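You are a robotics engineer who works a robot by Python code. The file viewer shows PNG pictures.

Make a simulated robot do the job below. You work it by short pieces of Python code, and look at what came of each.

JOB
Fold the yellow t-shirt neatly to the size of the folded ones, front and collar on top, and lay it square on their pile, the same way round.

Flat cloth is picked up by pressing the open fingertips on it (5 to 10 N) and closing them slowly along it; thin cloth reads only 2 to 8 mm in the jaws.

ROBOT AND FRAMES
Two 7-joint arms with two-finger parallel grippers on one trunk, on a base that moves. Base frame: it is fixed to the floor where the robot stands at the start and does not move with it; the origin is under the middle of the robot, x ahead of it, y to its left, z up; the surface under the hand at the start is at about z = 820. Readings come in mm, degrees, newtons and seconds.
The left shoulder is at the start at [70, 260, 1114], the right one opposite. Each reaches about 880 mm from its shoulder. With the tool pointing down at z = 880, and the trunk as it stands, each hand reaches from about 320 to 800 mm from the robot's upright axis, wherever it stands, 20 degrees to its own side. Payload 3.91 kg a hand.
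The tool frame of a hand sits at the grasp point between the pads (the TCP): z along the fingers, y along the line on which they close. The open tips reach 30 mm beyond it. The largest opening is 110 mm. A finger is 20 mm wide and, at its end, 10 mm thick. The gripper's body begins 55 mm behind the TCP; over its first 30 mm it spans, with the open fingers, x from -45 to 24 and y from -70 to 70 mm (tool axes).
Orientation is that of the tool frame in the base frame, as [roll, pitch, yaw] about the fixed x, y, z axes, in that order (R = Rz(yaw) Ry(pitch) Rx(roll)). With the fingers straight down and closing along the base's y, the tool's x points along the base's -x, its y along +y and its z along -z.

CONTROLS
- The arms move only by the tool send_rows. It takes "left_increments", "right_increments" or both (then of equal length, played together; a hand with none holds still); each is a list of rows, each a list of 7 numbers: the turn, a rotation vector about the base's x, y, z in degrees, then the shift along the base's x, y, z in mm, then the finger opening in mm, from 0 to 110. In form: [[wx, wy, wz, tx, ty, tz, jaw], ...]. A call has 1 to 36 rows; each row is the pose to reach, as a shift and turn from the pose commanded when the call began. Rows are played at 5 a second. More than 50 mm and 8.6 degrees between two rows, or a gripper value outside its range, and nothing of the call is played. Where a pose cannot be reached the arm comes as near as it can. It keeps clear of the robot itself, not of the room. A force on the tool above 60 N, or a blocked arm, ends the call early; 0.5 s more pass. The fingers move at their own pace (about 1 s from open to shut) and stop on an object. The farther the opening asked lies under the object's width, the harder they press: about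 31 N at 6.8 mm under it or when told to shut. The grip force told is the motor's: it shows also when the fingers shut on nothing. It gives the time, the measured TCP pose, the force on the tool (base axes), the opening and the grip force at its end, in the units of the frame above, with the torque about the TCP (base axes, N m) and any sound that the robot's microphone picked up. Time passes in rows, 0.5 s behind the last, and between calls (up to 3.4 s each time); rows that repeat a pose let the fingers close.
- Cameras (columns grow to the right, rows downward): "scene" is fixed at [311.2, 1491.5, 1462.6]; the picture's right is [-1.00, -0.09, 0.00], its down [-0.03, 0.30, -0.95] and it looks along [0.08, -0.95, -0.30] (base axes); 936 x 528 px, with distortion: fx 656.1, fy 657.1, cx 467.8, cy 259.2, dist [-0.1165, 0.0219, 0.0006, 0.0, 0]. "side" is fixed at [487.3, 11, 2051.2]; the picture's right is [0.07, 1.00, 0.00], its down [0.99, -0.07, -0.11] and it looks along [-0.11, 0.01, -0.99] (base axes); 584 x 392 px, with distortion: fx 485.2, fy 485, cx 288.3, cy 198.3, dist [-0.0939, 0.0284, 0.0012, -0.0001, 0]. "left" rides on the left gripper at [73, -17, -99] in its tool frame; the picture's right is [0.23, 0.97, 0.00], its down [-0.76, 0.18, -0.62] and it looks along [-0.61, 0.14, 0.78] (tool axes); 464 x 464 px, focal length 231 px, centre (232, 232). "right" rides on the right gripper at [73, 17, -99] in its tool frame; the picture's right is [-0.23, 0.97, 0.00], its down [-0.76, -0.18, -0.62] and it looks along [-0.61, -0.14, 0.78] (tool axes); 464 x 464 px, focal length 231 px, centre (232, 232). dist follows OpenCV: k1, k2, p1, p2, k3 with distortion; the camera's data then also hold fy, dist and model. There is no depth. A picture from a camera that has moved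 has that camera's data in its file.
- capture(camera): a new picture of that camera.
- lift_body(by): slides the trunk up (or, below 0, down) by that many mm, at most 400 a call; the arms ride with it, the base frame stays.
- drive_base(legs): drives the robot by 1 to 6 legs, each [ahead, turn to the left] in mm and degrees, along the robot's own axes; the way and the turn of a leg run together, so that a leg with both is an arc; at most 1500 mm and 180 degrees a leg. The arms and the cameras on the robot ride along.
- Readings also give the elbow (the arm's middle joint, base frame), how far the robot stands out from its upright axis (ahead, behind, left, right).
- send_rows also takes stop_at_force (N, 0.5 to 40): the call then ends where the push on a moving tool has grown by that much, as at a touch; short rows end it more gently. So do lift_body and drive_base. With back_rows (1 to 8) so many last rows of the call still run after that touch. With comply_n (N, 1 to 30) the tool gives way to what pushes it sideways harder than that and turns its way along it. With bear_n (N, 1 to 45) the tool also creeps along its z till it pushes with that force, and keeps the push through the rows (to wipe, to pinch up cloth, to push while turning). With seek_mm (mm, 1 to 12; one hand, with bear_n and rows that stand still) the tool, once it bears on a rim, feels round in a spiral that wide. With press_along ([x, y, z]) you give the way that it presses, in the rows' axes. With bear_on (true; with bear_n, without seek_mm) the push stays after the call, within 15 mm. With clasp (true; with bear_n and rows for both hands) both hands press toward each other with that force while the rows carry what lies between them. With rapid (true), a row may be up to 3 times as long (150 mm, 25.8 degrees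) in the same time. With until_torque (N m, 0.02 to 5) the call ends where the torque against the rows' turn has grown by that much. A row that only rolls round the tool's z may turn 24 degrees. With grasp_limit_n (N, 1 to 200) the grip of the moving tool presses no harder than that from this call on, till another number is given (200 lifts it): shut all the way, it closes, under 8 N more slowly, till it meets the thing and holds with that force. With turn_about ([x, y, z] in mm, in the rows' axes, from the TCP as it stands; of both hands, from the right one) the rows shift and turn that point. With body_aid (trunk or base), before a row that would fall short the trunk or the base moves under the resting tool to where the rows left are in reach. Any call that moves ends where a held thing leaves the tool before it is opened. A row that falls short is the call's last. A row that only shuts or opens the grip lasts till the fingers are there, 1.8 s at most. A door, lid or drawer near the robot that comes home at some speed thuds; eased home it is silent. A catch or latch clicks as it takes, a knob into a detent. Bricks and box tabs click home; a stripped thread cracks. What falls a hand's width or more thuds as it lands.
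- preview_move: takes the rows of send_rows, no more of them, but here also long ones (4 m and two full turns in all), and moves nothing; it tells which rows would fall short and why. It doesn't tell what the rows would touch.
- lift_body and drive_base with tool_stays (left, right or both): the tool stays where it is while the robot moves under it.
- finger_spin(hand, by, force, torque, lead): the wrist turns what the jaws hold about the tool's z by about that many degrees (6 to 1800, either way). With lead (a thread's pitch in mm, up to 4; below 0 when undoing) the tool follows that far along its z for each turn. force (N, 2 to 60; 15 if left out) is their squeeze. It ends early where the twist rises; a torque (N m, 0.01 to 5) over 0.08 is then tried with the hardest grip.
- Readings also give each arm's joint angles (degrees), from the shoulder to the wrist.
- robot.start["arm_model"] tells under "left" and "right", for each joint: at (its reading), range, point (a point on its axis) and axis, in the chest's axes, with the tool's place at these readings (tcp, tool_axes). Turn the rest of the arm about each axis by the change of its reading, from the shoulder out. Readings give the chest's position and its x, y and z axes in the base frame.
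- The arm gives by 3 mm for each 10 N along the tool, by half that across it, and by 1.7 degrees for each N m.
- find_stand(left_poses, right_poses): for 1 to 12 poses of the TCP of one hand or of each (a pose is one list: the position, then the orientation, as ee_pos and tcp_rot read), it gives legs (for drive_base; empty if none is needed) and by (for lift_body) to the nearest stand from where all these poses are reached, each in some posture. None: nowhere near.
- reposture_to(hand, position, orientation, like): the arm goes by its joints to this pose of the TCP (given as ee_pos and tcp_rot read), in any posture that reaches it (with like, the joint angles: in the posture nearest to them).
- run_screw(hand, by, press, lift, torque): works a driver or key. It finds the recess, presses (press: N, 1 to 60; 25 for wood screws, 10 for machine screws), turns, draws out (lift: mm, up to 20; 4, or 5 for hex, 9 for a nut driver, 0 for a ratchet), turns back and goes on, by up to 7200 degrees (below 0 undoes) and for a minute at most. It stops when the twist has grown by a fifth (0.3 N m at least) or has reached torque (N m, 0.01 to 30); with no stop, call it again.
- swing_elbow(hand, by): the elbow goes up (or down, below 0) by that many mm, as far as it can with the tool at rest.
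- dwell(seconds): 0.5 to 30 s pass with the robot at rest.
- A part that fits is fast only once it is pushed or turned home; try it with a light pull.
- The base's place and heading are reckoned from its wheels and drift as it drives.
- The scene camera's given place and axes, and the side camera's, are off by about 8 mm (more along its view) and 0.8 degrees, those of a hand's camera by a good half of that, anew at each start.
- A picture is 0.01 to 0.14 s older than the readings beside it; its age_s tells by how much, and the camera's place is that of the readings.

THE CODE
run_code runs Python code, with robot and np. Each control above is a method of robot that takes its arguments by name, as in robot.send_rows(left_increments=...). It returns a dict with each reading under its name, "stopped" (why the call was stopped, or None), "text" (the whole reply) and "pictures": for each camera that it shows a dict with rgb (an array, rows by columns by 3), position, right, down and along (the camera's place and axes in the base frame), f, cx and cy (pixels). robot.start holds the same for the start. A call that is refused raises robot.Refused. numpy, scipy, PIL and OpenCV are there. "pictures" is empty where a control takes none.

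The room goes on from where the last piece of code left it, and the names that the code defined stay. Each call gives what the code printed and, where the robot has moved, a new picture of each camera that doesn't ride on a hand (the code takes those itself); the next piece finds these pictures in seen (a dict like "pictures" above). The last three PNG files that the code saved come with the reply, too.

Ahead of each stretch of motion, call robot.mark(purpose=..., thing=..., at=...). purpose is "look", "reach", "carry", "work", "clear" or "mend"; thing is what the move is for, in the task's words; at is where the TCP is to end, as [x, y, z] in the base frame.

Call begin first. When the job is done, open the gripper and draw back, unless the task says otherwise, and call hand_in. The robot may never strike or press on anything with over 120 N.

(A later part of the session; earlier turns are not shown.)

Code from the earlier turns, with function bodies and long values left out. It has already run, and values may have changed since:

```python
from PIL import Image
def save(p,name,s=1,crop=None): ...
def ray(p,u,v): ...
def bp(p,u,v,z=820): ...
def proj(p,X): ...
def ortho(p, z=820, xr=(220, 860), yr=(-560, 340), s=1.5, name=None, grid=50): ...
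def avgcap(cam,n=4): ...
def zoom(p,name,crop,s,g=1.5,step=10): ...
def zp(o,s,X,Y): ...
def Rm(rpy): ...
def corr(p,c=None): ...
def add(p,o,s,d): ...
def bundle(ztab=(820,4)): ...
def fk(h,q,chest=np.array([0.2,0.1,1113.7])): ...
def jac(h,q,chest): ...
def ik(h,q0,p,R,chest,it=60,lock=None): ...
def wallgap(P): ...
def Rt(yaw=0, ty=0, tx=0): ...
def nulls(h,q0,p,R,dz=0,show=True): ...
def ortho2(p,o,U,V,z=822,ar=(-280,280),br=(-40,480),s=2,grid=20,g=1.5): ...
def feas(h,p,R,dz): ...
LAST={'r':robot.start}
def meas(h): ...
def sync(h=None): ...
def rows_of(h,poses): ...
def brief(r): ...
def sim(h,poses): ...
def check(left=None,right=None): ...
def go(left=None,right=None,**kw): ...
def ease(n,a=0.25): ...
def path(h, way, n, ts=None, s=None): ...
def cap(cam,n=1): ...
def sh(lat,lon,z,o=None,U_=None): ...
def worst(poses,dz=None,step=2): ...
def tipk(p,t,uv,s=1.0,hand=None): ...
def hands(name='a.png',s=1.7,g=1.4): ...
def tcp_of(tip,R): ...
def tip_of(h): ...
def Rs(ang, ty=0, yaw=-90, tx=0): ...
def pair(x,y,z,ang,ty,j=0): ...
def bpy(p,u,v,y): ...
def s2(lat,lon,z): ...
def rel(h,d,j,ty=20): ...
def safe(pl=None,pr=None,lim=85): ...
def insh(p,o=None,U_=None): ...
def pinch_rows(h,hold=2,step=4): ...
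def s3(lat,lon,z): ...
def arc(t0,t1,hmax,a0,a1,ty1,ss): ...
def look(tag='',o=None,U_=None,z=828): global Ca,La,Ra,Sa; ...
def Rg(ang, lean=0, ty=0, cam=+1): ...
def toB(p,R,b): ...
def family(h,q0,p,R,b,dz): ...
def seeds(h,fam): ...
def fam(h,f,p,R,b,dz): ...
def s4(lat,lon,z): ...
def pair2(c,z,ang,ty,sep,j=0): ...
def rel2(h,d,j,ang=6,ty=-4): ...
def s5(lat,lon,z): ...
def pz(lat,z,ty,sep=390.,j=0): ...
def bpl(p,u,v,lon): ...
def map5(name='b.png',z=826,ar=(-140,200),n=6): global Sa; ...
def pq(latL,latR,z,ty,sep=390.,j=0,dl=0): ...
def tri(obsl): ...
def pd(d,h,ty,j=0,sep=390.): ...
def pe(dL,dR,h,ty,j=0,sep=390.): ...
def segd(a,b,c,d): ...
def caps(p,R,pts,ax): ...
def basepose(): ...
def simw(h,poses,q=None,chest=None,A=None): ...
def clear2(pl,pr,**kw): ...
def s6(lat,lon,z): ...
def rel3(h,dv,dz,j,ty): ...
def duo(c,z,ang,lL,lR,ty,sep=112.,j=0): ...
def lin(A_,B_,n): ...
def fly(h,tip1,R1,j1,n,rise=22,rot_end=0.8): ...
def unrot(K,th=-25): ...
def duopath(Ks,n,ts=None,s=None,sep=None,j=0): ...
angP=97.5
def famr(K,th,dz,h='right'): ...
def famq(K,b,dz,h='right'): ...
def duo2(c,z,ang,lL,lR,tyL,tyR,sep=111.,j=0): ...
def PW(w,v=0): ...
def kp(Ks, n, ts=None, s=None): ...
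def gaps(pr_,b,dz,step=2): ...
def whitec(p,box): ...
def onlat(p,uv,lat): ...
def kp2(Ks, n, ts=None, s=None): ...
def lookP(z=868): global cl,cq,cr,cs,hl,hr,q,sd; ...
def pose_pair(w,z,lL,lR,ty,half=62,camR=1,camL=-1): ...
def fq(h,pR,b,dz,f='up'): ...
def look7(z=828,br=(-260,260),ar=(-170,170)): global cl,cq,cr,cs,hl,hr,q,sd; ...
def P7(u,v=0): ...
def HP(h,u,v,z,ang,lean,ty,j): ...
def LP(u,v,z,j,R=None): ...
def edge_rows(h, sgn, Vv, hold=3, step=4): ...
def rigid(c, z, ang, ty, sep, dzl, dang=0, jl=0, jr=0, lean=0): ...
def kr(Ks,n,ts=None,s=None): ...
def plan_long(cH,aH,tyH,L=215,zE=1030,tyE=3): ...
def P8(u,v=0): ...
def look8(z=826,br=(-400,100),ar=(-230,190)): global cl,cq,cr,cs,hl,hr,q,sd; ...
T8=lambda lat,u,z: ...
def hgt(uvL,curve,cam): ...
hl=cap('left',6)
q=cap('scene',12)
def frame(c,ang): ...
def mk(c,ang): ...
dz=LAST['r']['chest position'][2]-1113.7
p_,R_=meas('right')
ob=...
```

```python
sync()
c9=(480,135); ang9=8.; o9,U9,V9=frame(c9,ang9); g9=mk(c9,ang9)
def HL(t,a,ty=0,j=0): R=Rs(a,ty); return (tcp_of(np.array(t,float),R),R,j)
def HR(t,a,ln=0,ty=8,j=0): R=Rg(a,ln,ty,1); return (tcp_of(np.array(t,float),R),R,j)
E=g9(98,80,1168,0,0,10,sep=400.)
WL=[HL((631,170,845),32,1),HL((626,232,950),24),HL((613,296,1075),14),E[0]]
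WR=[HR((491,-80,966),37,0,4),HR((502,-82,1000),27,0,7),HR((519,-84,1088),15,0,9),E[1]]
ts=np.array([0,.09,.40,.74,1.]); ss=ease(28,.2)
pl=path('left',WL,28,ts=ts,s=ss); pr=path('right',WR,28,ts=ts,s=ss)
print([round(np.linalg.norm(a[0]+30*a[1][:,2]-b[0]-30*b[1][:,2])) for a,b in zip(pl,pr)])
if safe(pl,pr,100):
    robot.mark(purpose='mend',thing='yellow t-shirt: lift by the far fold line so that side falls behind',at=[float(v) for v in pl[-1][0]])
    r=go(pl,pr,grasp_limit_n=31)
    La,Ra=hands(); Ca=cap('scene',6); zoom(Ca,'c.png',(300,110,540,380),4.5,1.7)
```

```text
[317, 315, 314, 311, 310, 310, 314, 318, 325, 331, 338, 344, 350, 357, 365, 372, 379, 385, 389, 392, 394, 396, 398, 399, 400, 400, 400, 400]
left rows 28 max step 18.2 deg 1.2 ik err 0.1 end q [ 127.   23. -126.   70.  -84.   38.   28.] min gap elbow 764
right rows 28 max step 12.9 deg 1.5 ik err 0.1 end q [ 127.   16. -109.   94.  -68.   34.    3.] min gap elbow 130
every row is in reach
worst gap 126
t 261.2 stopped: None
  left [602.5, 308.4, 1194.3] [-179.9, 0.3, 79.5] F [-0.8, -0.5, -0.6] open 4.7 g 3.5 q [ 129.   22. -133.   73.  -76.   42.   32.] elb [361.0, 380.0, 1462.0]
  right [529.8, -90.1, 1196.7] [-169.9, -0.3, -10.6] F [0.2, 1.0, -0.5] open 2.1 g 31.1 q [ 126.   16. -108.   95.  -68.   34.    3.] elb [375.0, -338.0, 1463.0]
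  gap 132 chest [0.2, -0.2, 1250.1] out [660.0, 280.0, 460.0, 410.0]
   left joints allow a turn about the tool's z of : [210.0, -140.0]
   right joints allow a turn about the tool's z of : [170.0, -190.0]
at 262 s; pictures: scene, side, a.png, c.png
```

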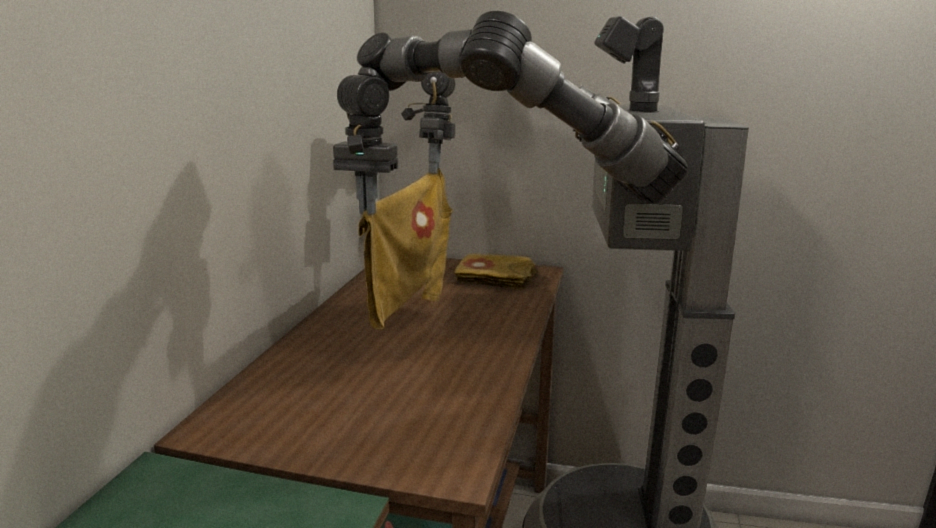

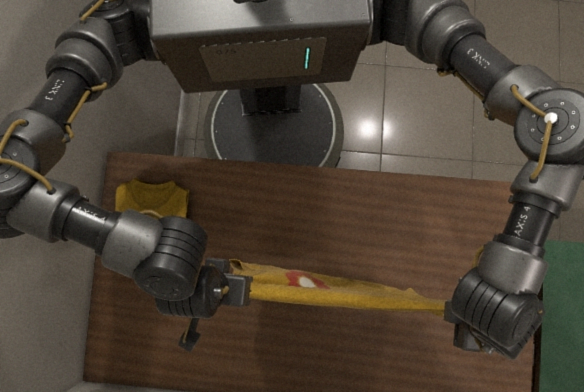

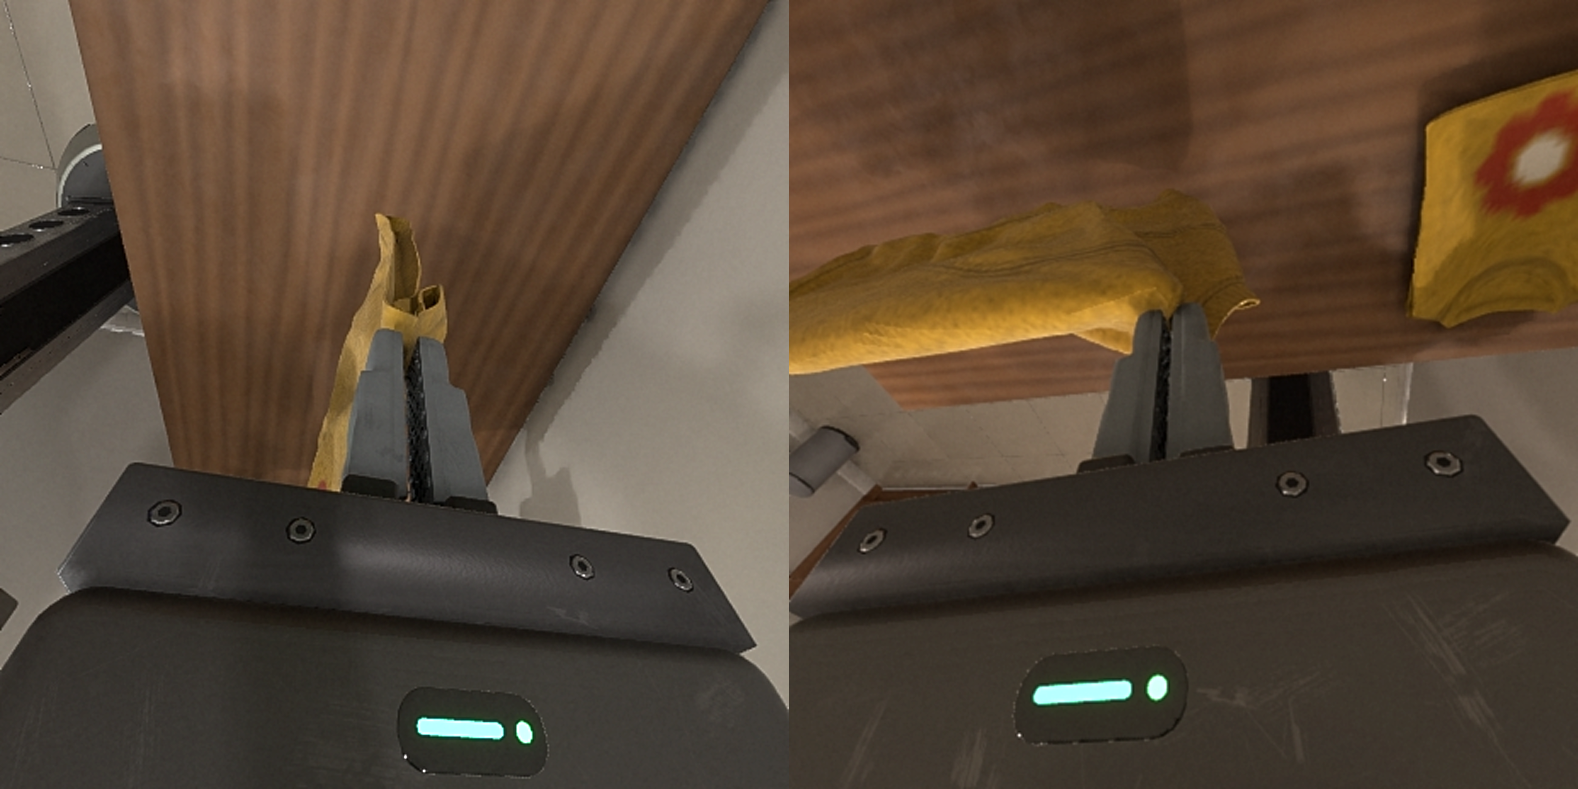

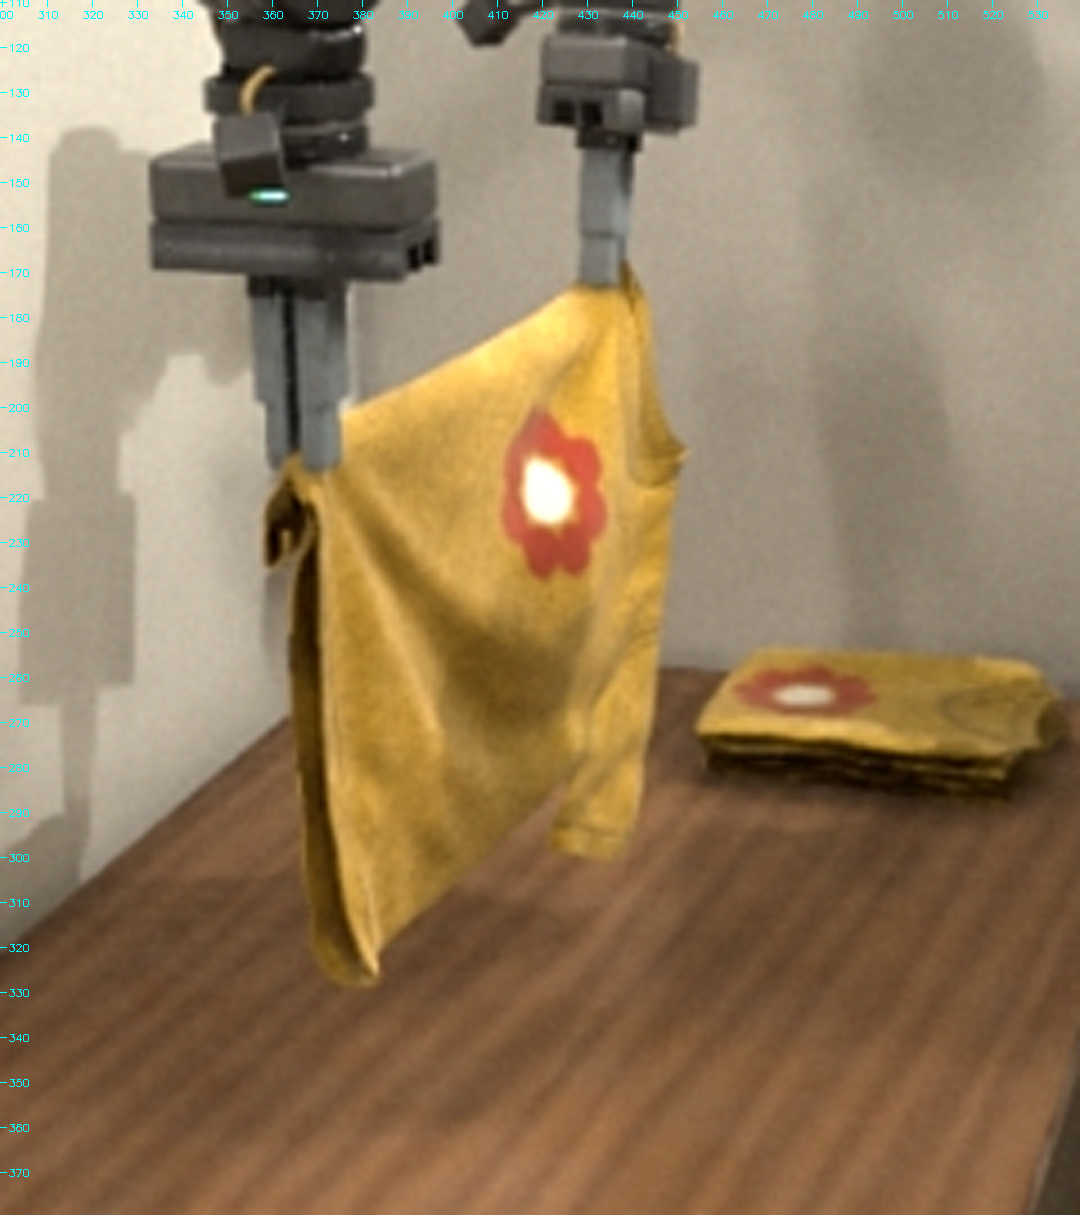

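```python
def bpl9(p,u,v,lon):
    r_=ray(p,u,v); n=np.r_[U9,0]; t=(lon-(p['position']-np.r_[o9,0])@n)/(r_@n); return insh(p['position']+t*r_,o9,U9)
cC=corr(Ca)
print('tips',insh(tip_of('left'),o9,U9),insh(tip_of('right'),o9,U9))
for nm,uv,lon in (('Ltip',(366,213.5),422),('Rtip',(432,173),22),('sleeve tip',(437,301),90),('sleeve tip',(437,301),110),('cuff2',(422,298),150),('armpit',(425,283),175),('hem corner',(380,328),420),('hem corner',(380,328),400),('far flap',(360,235),425),('flower',(421,218.5),165),('near collar tip',(451,210),5)):
    print(nm,bpl9(cC,*uv,lon))
Sa=cap('side',6); zoom(Sa,'a.png',(200,235,480,345),5,1.9)
Ra=cap('right',6); zoom(Ra,'b.png',(0,90,320,250),4.5,1.9)
```

```text
tips [  98.   411.6 1168. ] [  80.   12. 1168.]
Ltip [  96.8  422.  1162.5]
Rtip [  82.8   22.  1167. ]
sleeve tip [ 54.6  90.  862.2]
sleeve tip [ 49.  110.  870.5]
cuff2 [ 74.5 150.  891.2]
armpit [ 58.8 175.  939.4]
hem corner [ 79.2 420.  930.1]
hem corner [ 87.  400.  920.6]
far flap [ 109.7  425.  1120.7]
flower [  68.6  165.  1089.8]
near collar tip [  39.8    5.  1073. ]
at 262 s; pictures: a.png, b.png
```

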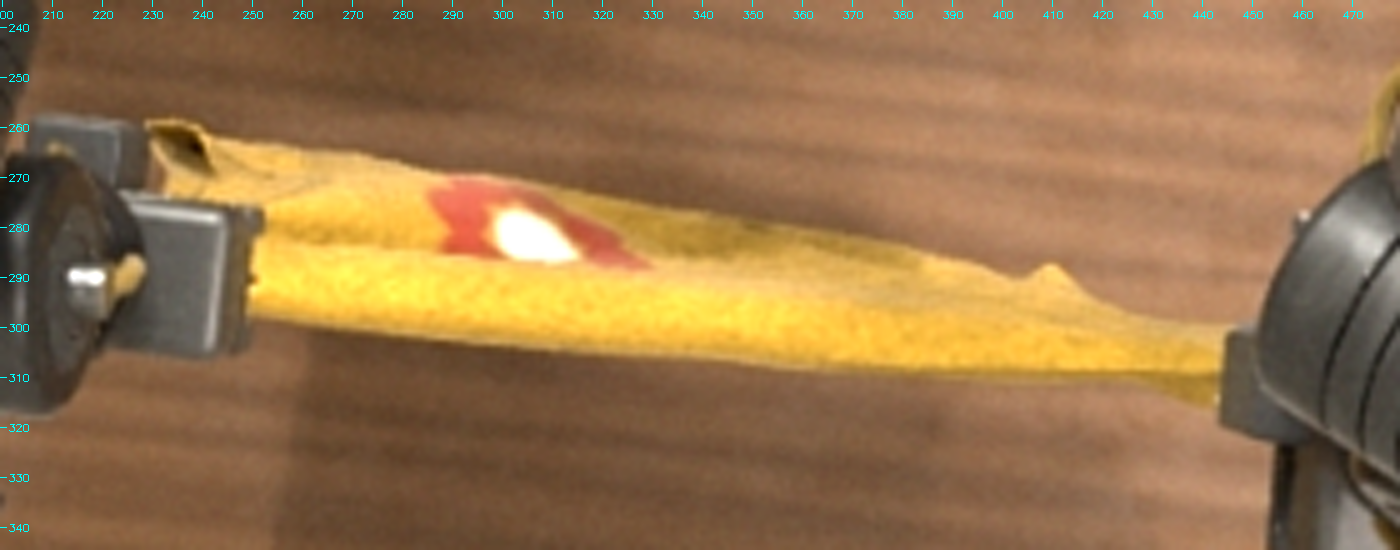

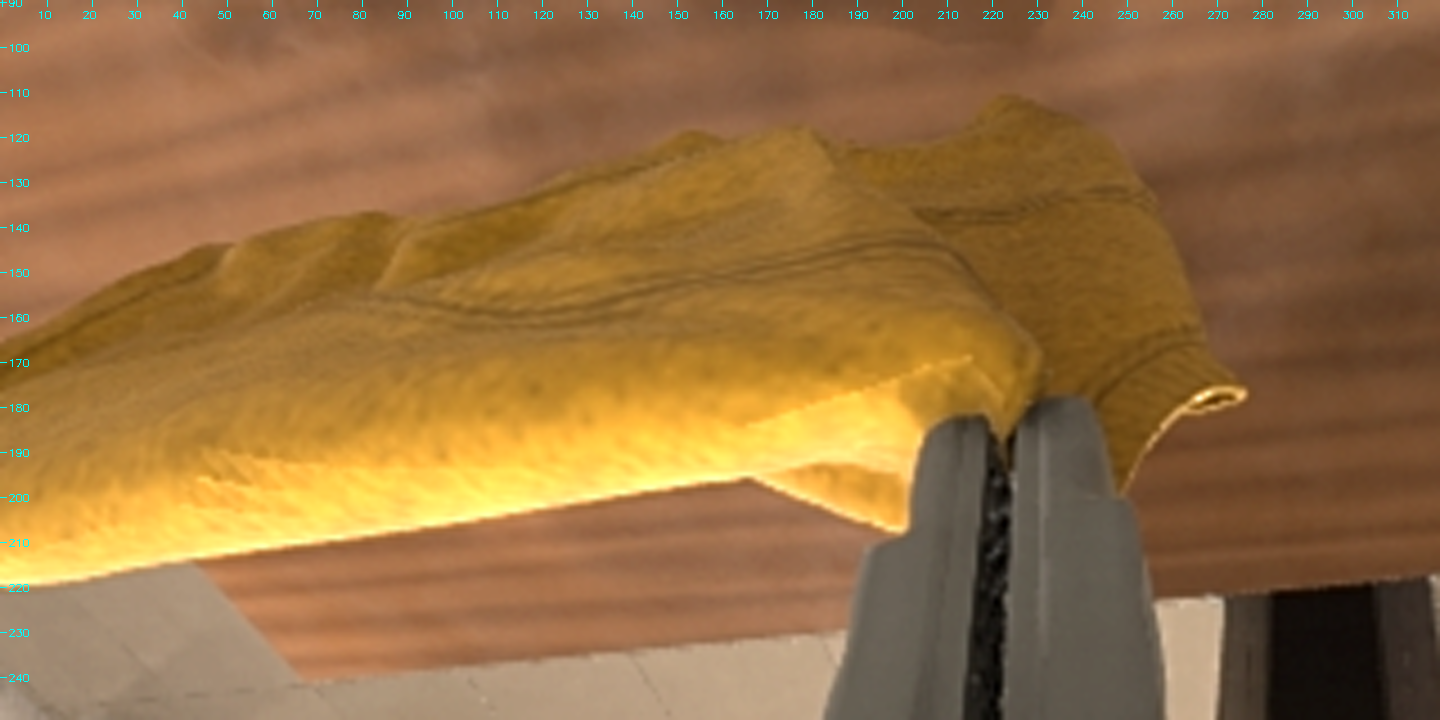

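```python
def G(lR,hR,lL,hL,tl,lr,tyR=8,sep=398.,j=0): return g9(lL,lR,820+hR,tl,lr,tyR,sep=np.sqrt(sep**2-(hL-hR)**2),j=j,dz=hL-hR)
W=[G(130,343,140,355,13,6),G(152,320,158,341,18,10),G(118,294,120,316,17,10),G(45,252,45,274,13,8),G(-45,195,-45,217,9,3),G(-130,143,-130,165,4,-3)]
ts=np.array([0,.14,.25,.37,.55,.77,1.]); ss=ease(32,.15)
pl=path('left',[w[0] for w in W],32,ts=ts,s=ss); pr=path('right',[w[1] for w in W],32,ts=ts,s=ss)
def map9(name='b.png',z=826,ar=(-160,200),n=6):
    global Sa
    Sa=cap('side',n); Image.fromarray(ortho2(corr(Sa),o9,U9,V9,z=z,ar=ar,br=(-40,480),s=2.8,grid=20,g=1.8)).save(name)
if safe(pl,pr,100):
    robot.mark(purpose='work',thing='yellow t-shirt: lay the near sleeve and side down up to its fold line',at=[float(v) for v in pl[-1][0]])
    r=go(pl,pr)
    La,Ra=hands(); map9(z=823); Ca=cap('scene',5); zoom(Ca,'c.png',(330,190,570,400),4.6,1.7)
```

```text
left rows 32 max step 17.0 deg 3.3 ik err 0.1 end q [ 123.   53. -130.  140.  -66.   -1.   73.] min gap elbow 840
right rows 32 max step 16.9 deg 1.6 ik err 0.1 end q [ 107.    8. -110.  137.  -58.   -4.   43.] min gap elbow 135
every row is in reach
worst gap 128
t 268.6 stopped: None
  left [374.6, 338.8, 1010.7] [176.3, 0.1, 82.2] F [-0.6, -0.6, -0.7] open 4.7 g 3.2 q [ 120.   54. -126.  140.  -69.   -1.   73.] elb [289.0, 551.0, 1357.0]
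  right [324.3, -59.3, 992.2] [-172.1, 2.8, -7.5] F [0.1, 0.9, -0.2] open 2.1 g 30.8 q [ 107.    8. -110.  137.  -58.   -4.   43.] elb [436.0, -284.0, 1353.0]
  gap 195 chest [0.4, 0.3, 1250.8] out [510.0, 280.0, 630.0, 370.0]
   left joints allow a turn about the tool's z of : [240.0, -100.0]
   right joints allow a turn about the tool's z of : [130.0, -210.0]
at 269 s; pictures: scene, side, a.png, b.png, c.png
```

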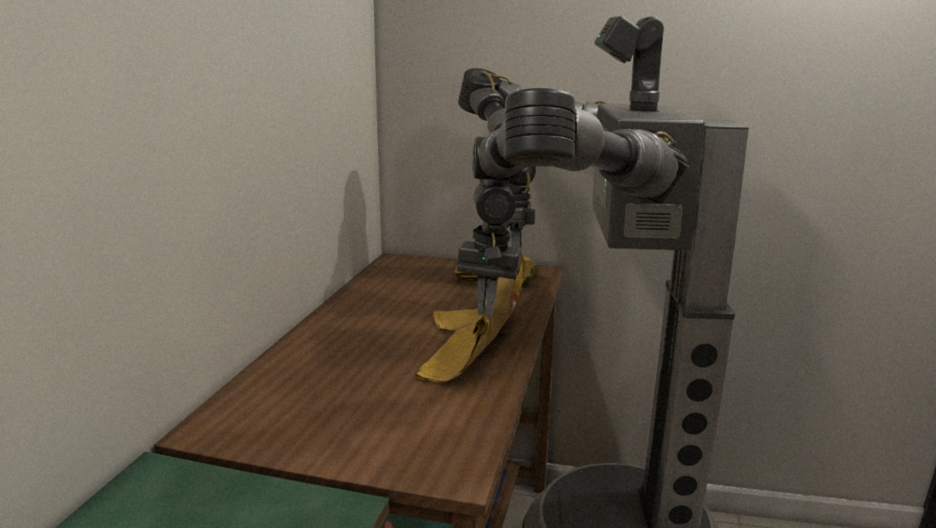

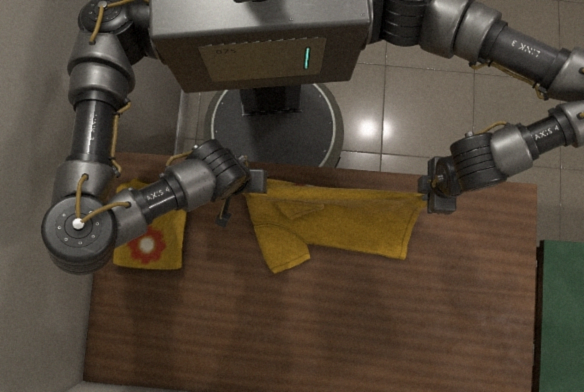

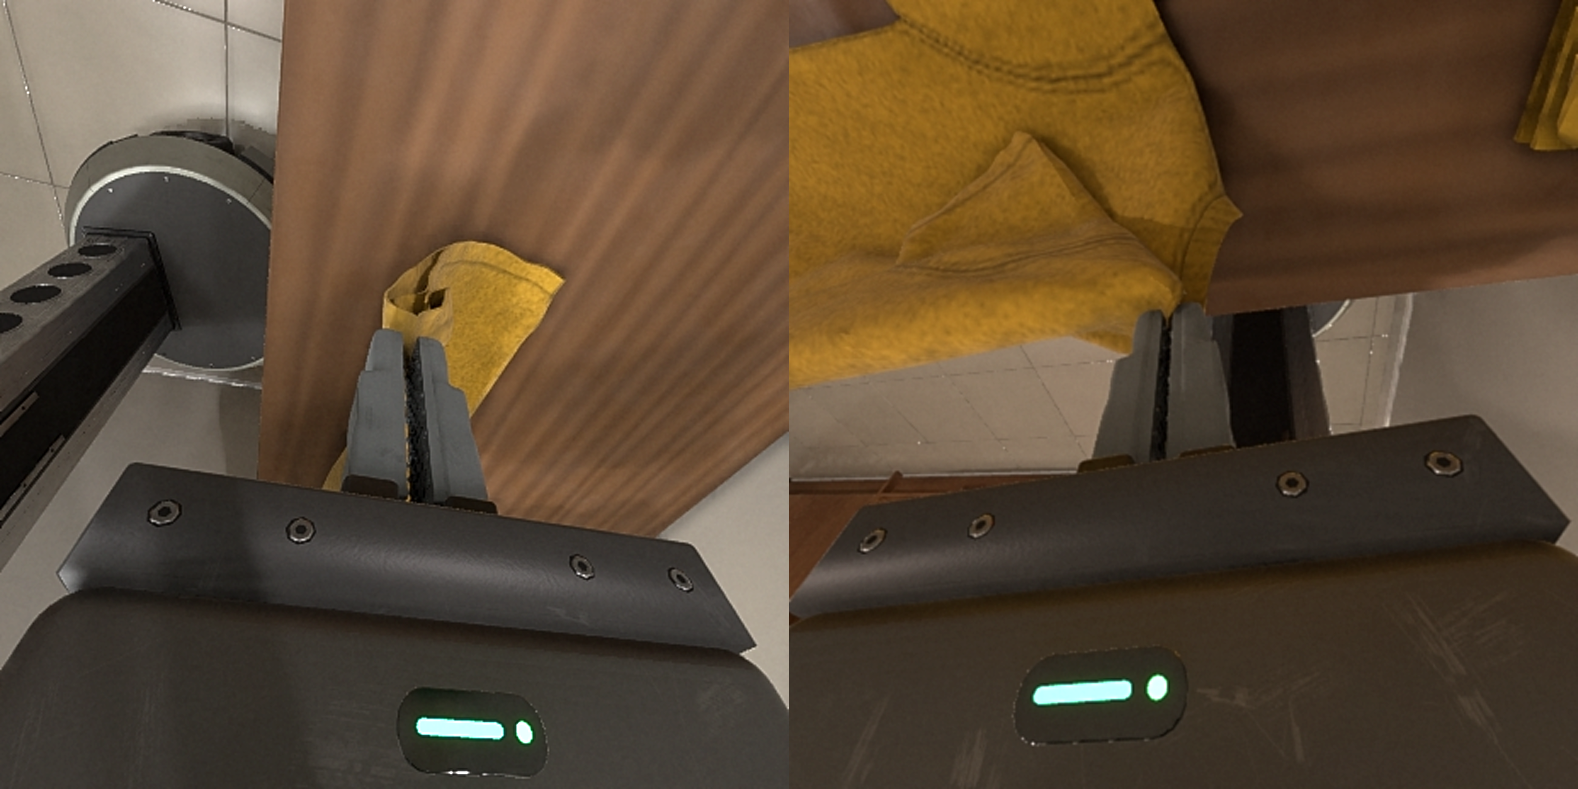

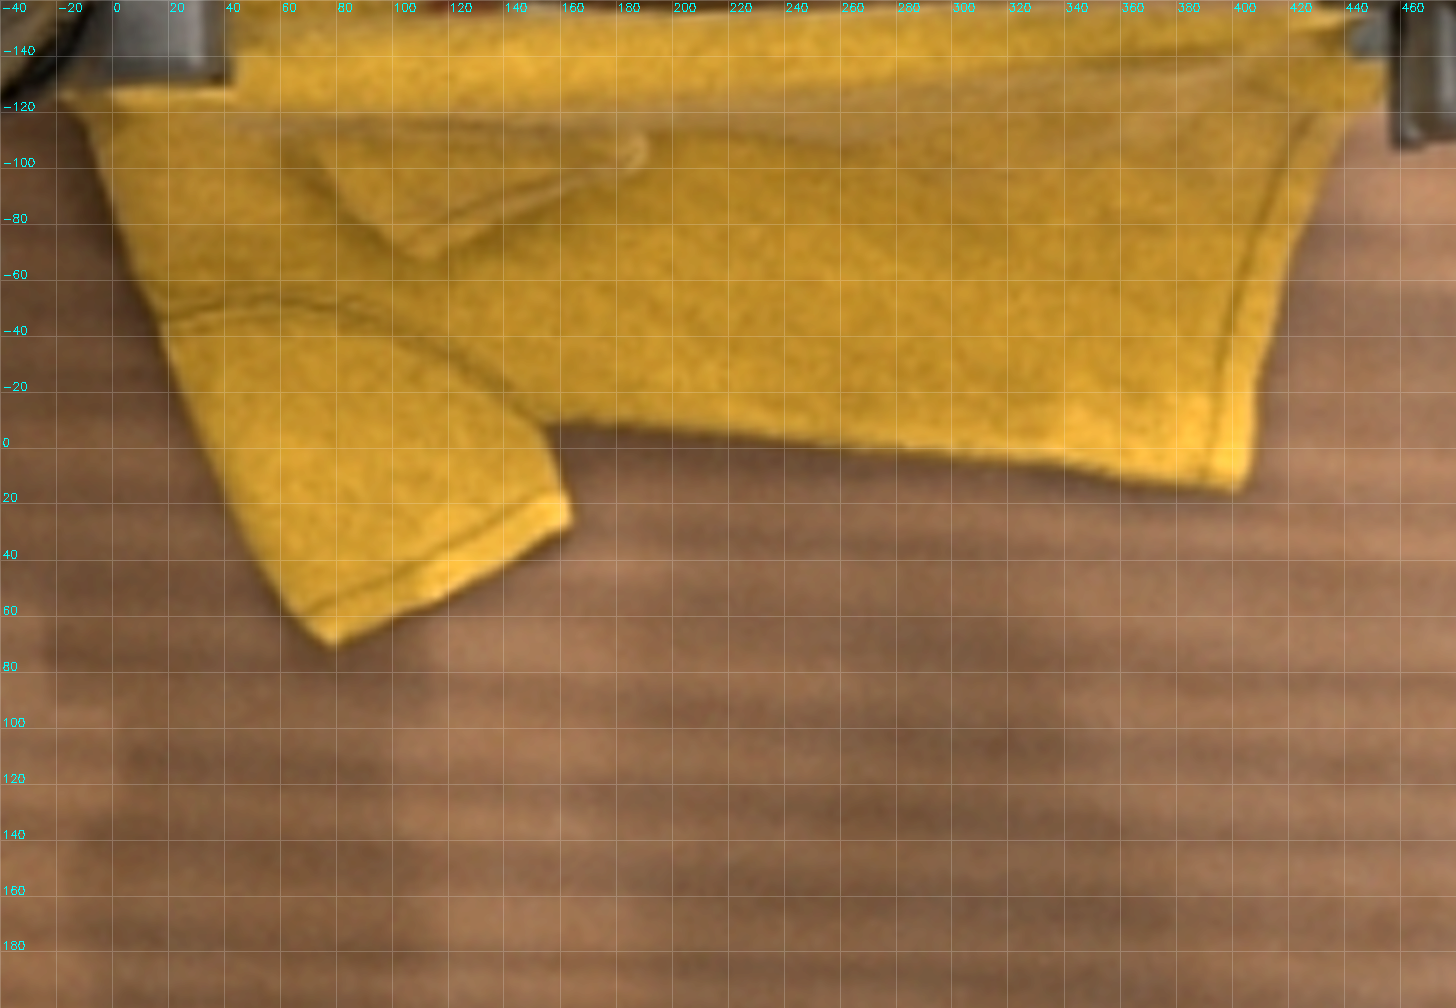

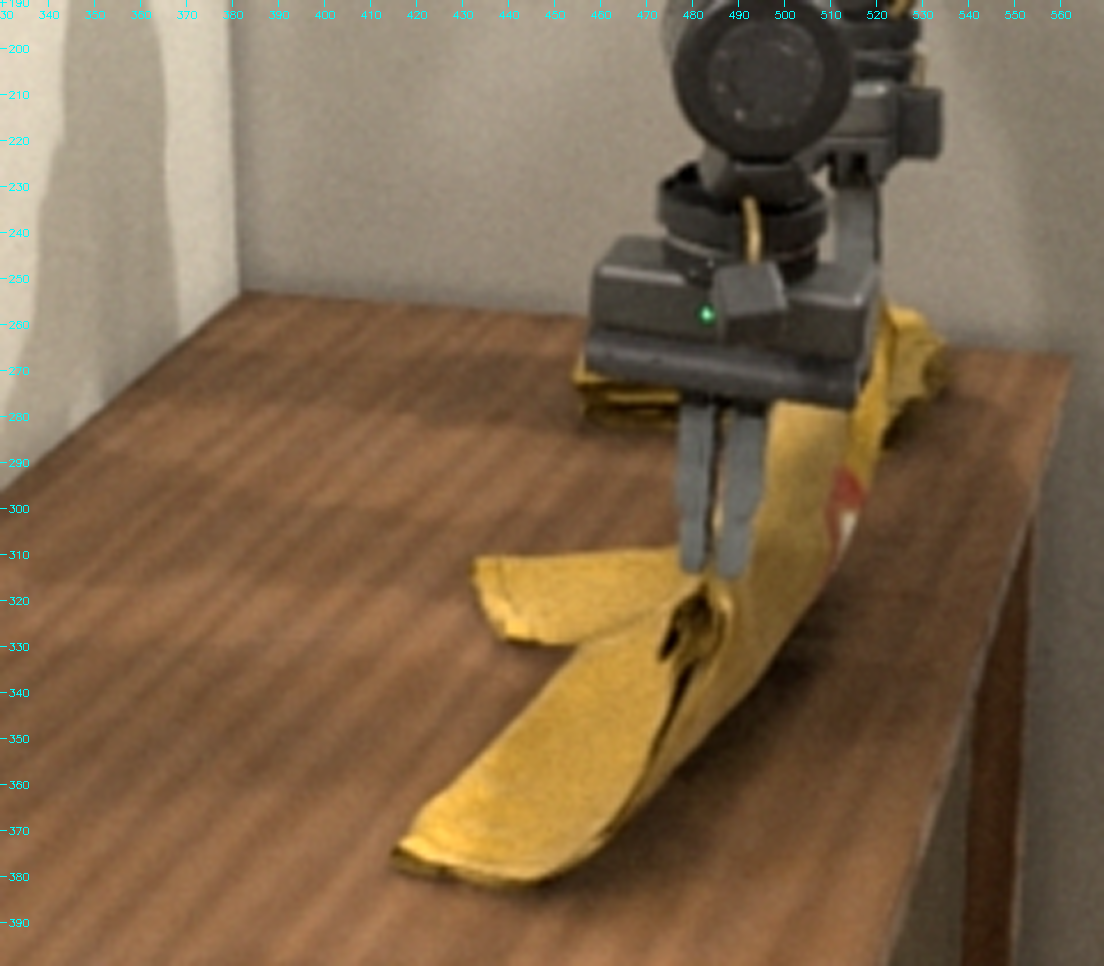

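```python
ang10=13.9; U10=np.array([np.sin(np.radians(ang10)),np.cos(np.radians(ang10))]); V10=np.array([U10[1],-U10[0]])
arm=o9-10*V9+152*U9
o10=arm+11*V10-183*U10
print(insh(tip_of('left'),o10,U10),insh(tip_of('right'),o10,U10),insh(np.r_[o9+16*V9+404*U9,0],o10,U10),'centre',o10+223*U10)
def G10(dR,hR,dL,hL,tl,lr,tyR=4,lonR=20,sep=398.,jl=0,jr=0):
    dl=np.sqrt(sep**2-(dL-dR)**2-(hL-hR)**2); a=ang10+np.degrees(np.arctan2(dL-dR,dl))
    RL_=Rs(a,tl); RR_=Rg(a,lr,tyR,1)
    return (tcp_of(np.r_[o10+(dL-84)*V10+(lonR+dl)*U10,820+hL],RL_),RL_,jl),(tcp_of(np.r_[o10+(dR-84)*V10+lonR*U10,820+hR],RR_),RR_,jr)
W=[G10(0,142,-5,165,-2,-6,6,26),G10(45,131,52,152,-8,-10,4,24),G10(90,96,104,111,-12,-13,2,22),G10(125,48,144,55,-14,-15,1,21),G10(143,14,165,14,-14,-15,0,20)]
ts=np.array([0,.2,.40,.62,.84,1.]); ss=ease(28,.15)
pl=path('left',[w[0] for w in W],28,ts=ts,s=ss); pr=path('right',[w[1] for w in W],28,ts=ts,s=ss)
print(safe(pl,pr,100))
```

```text
[-156.8  426.7  985. ] [-116.    31.4  963. ] [-11.  436.3   0. ] centre [480.50303214 102.26884892]
left rows 28 max step 14.2 deg 1.6 ik err 0.1 end q [  90.    7. -140.   48.  -63.   38.   27.] min gap elbow 764
right rows 28 max step 11.3 deg 1.2 ik err 0.1 end q [  93.   10. -125.   85.  -55.   20.    3.] min gap elbow 145
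every row is in reach
worst gap 128
True
at 269 s; pictures: scene, side
```

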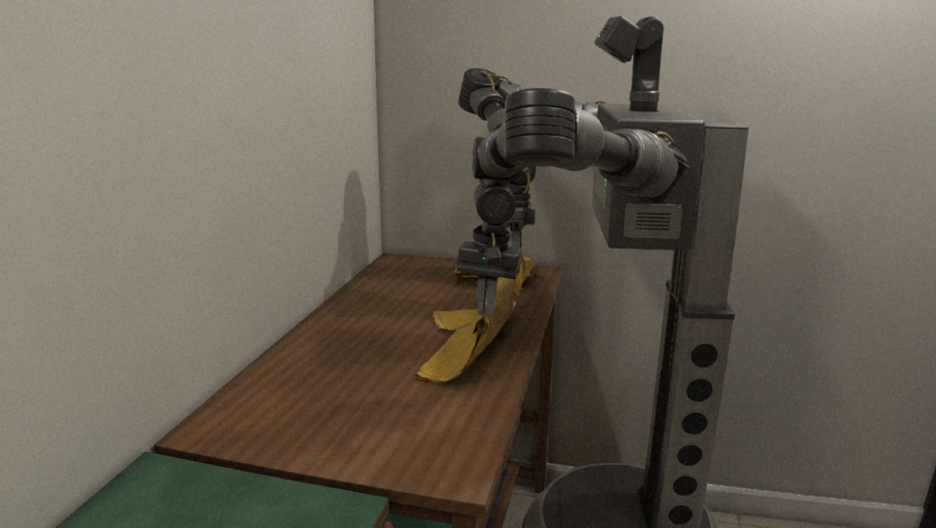

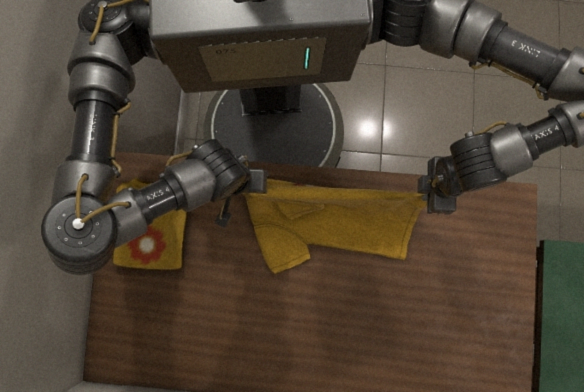

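```python
W=[G10(0,142,-5,165,-2,-6,6,29),G10(45,131,52,152,-8,-10,4,27),G10(90,96,104,111,-12,-13,2,26),G10(125,48,144,55,-14,-15,1,25),G10(143,14,165,14,-14,-15,0,25)]
pl=path('left',[w[0] for w in W],28,ts=ts,s=ss); pr=path('right',[w[1] for w in W],28,ts=ts,s=ss)
def map10(name='b.png',z=828,ar=(-140,150),n=8):
    global Sa
    Sa=cap('side',n); Image.fromarray(ortho2(corr(Sa),o10,U10,V10,z=z,ar=ar,br=(-40,480),s=2.8,grid=20,g=1.8)).save(name)
if safe(pl,pr,100):
    robot.mark(purpose='work',thing='yellow t-shirt: fold the body over the near side, front up',at=[float(v) for v in pl[-1][0]])
    r=go(pl,pr)
    La,Ra=hands(); map10(); Ca=cap('scene',6); zoom(Ca,'c.png',(330,220,550,390),5,1.7)
```

```text
left rows 28 max step 14.2 deg 1.6 ik err 0.1 end q [  90.    8. -141.   47.  -63.   39.   26.] min gap elbow 766
right rows 28 max step 11.3 deg 1.2 ik err 0.1 end q [  93.    9. -125.   84.  -55.   21.    3.] min gap elbow 148
every row is in reach
worst gap 131
t 274.9 stopped: None
  left [613.1, 274.9, 860.2] [-165.9, 0.1, 72.9] F [-1.9, -0.5, 1.5] open 3.1 g 30.9 q [  88.    8. -136.   43.  -68.   36.   21.] elb [446.0, 290.0, 1214.0]
  right [498.4, -106.2, 862.5] [-179.9, 15.0, -16.9] F [0.0, 1.0, 0.6] open 2.1 g 31.1 q [  93.    9. -125.   85.  -55.   21.    3.] elb [449.0, -295.0, 1251.0]
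  gap 186 chest [-0.1, -0.0, 1249.0] out [720.0, 280.0, 370.0, 370.0]
   left joints allow a turn about the tool's z of : [200.0, -170.0]
   right joints allow a turn about the tool's z of : [180.0, -180.0]
at 275 s; pictures: scene, side, a.png, b.png, c.png
```

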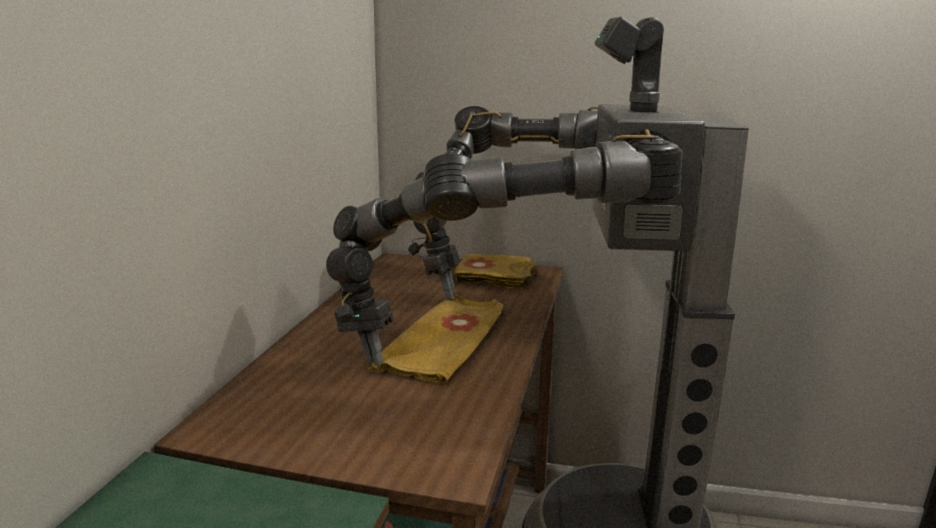

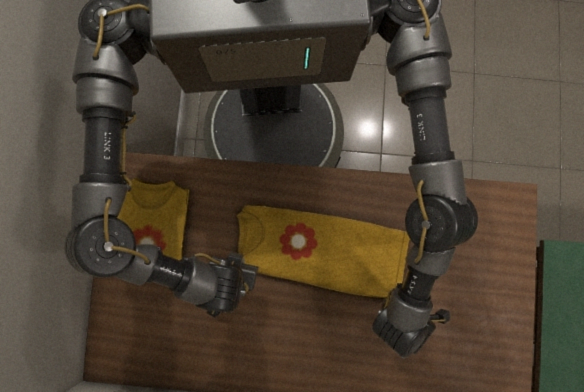

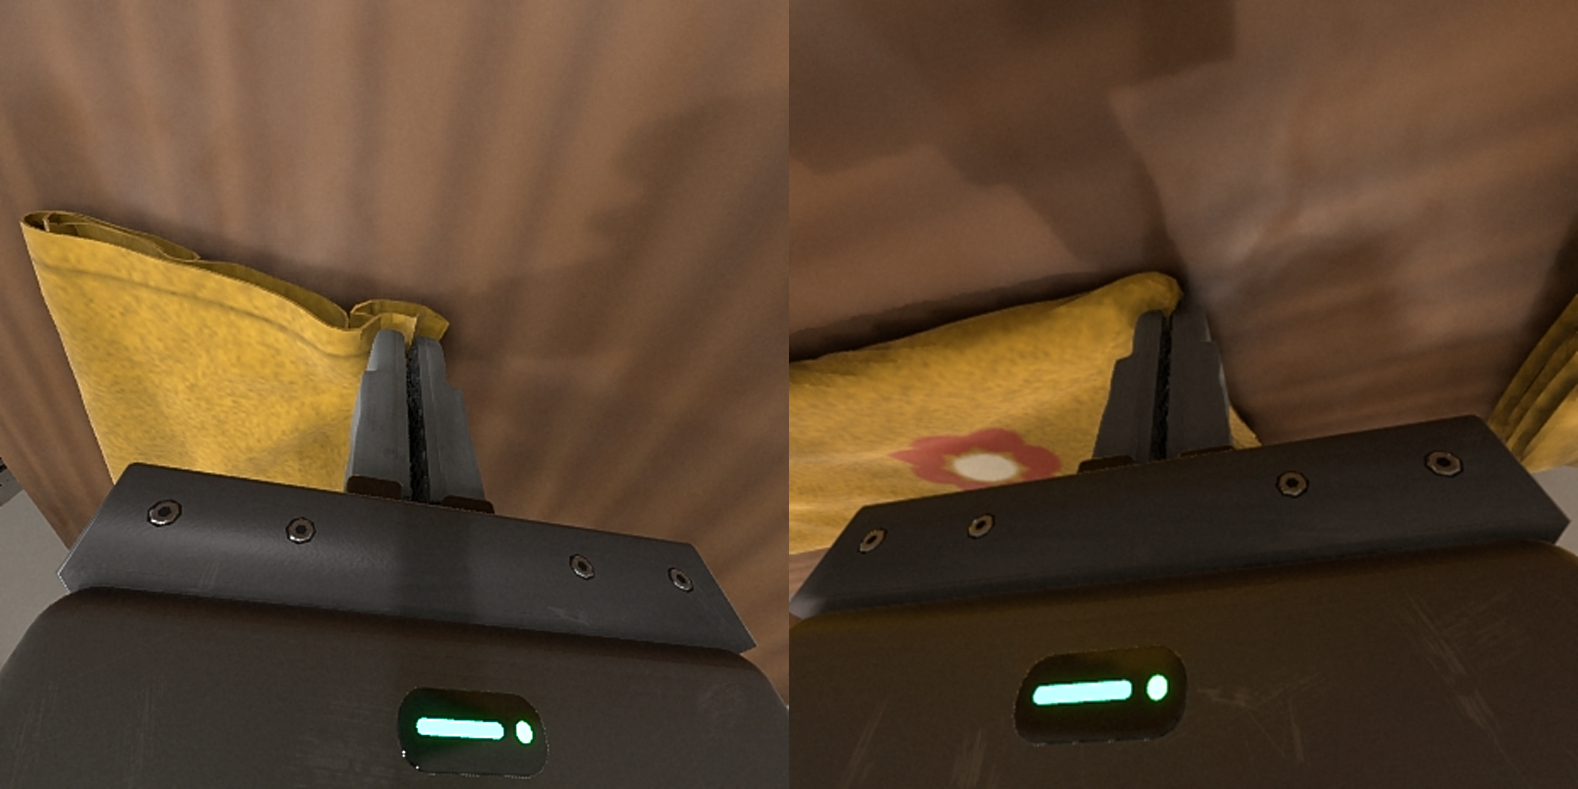

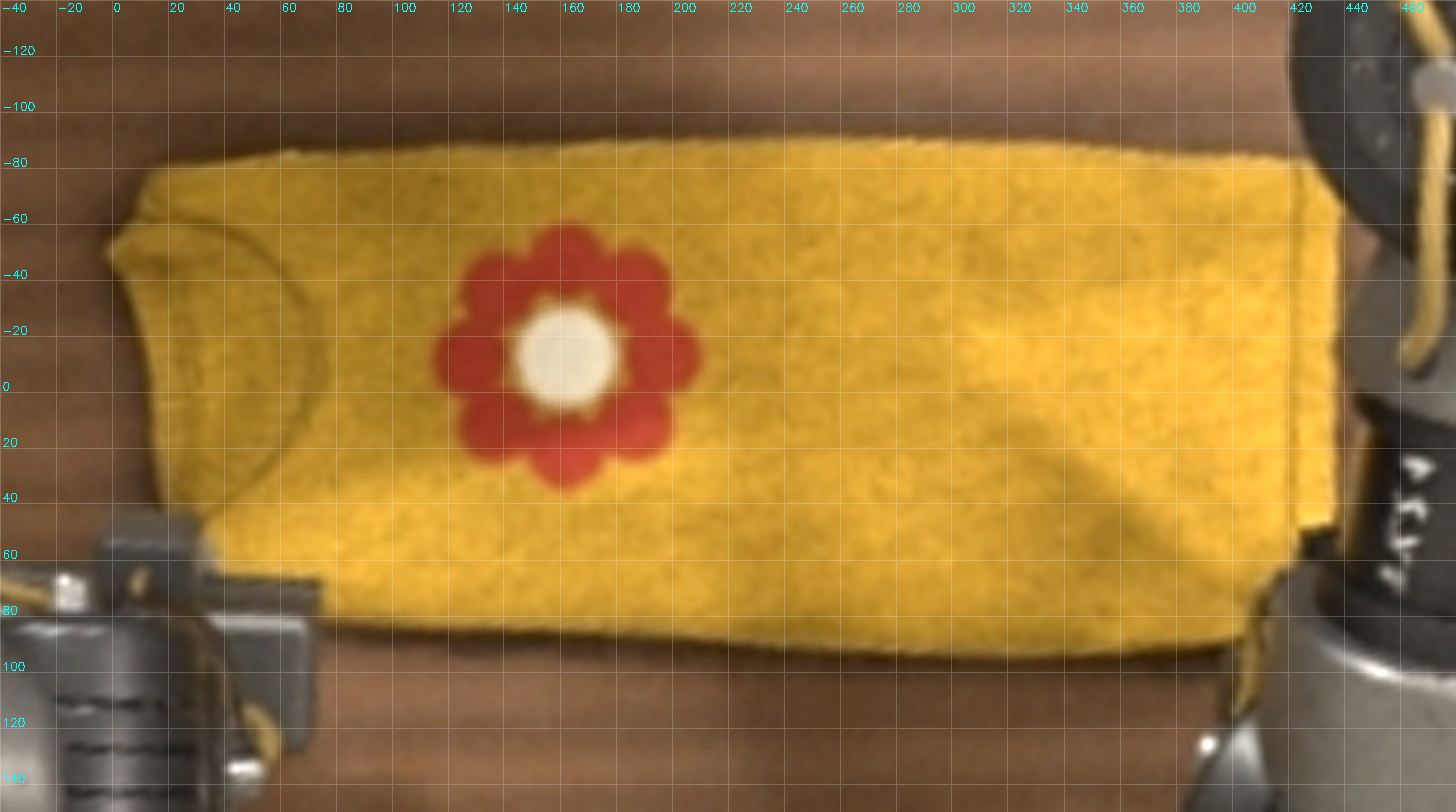

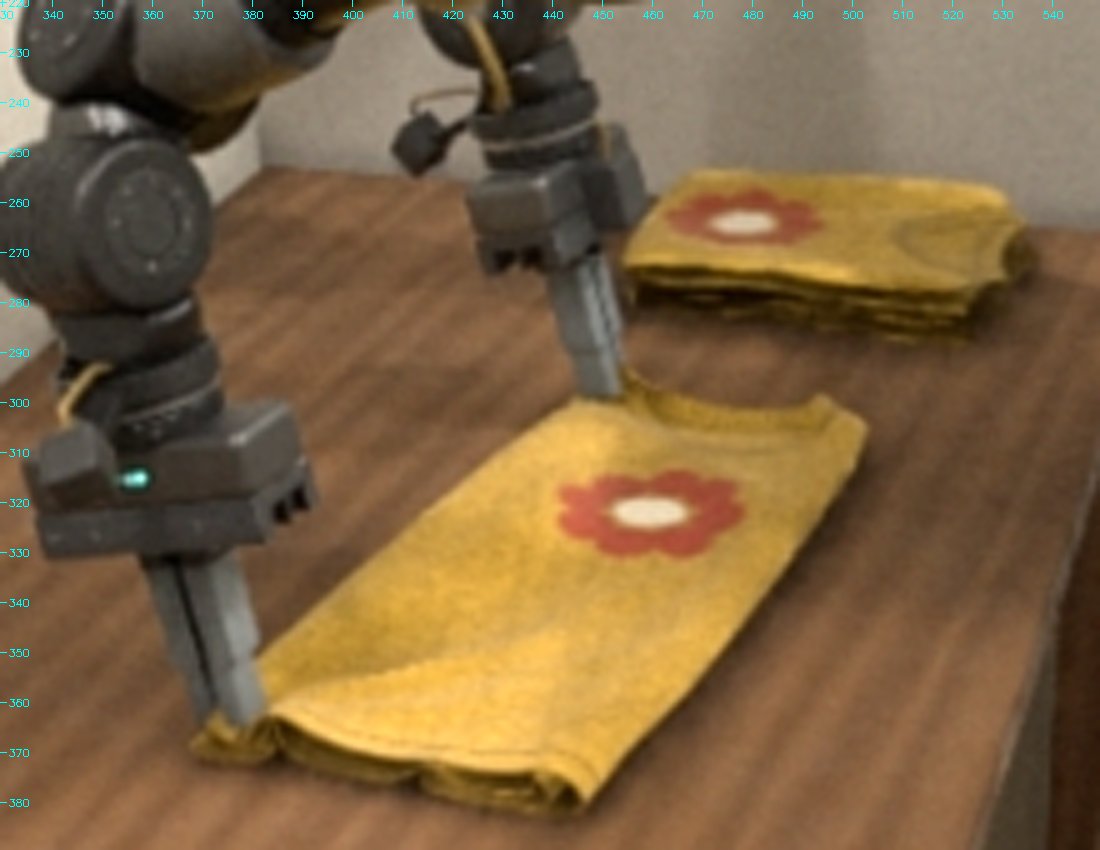

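```python
import time
def PP(w,z,lL,lR,tyL,tyR,vL=-20,vR=42,ang=None,j=0):
    ang=angP if ang is None else ang
    RL_=Rg(ang,lL,tyL,-1); RR_=Rg(ang,lR,tyR,1)
    return (tcp_of(np.r_[PW(w,vL),z],RL_),RL_,j),(tcp_of(np.r_[PW(w,vR),z],RR_),RR_,j)
def ev(pair,b,dz):
    a,c=pair; oa=fam('left','up',a[0],a[1],b,dz); ob=fam('right','up',c[0],c[1],b,dz)
    return (len(oa),len(ob),round(min(wallgap(pt[3]) for _,pt in ob)) if ob else None)
t0=time.time()
for hd in(-15,-25,-35):
  for x,y in((0,0),(0,100),(-100,30),(-100,120),(-200,60),(0,200),(-100,200)):
    b=(x,y,hd)
    print(b,[ev(PP(w,z,34,8,ty,ty),b,136) for w,z,ty in((-30,1050,-20),(-30,1050,-40),(204,884,-10),(204,884,-20))])
print(time.time()-t0)
```

```text
(0, 0, -15) [(30, 14, -76), (35, 10, -34), (47, 13, 15), (52, 9, 72)]
(0, 100, -15) [(21, 8, -27), (29, 4, 37), (0, 12, 70), (0, 7, 144)]
(-100, 30, -15) [(33, 10, -23), (35, 4, 67), (0, 0, None), (0, 0, None)]
(-100, 120, -15) [(25, 6, 32), (22, 0, None), (0, 0, None), (0, 0, None)]
(-200, 60, -15) [(34, 6, 66), (1, 0, None), (0, 0, None), (0, 0, None)]
(0, 200, -15) [(0, 2, 51), (0, 0, None), (0, 11, 159), (0, 0, None)]
(-100, 200, -15) [(0, 3, 95), (0, 0, None), (0, 0, None), (0, 0, None)]
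(0, 0, -25) [(31, 15, -59), (34, 11, 0), (34, 13, 61), (35, 0, None)]
(0, 100, -25) [(30, 10, -6), (35, 4, 75), (49, 12, 132), (23, 0, None)]
(-100, 30, -25) [(31, 11, 8), (33, 0, None), (31, 0, None), (18, 0, None)]
(-100, 120, -25) [(33, 7, 65), (36, 0, None), (0, 0, None), (0, 0, None)]
(-200, 60, -25) [(32, 4, 125), (35, 0, None), (0, 0, None), (0, 0, None)]
(0, 200, -25) [(9, 5, 72), (20, 0, None), (0, 0, None), (0, 0, None)]
(-100, 200, -25) [(22, 4, 130), (19, 0, None), (0, 0, None), (0, 0, None)]
(0, 0, -35) [(30, 16, -34), (33, 10, 49), (32, 3, 139), (32, 0, None)]
(0, 100, -35) [(31, 11, 25), (34, 3, 127), (54, 0, None), (59, 0, None)]
(-100, 30, -35) [(29, 12, 51), (32, 0, None), (40, 0, None), (48, 0, None)]
(-100, 120, -35) [(31, 7, 113), (34, 0, None), (22, 0, None), (0, 0, None)]
(-200, 60, -35) [(30, 0, None), (32, 0, None), (0, 0, None), (0, 0, None)]
(0, 200, -35) [(32, 7, 105), (37, 0, None), (15, 0, None), (0, 0, None)]
(-100, 200, -35) [(35, 3, 186), (39, 0, None), (0, 0, None), (0, 0, None)]
31.235344409942627
at 275 s; pictures: none, as the robot has not moved
```

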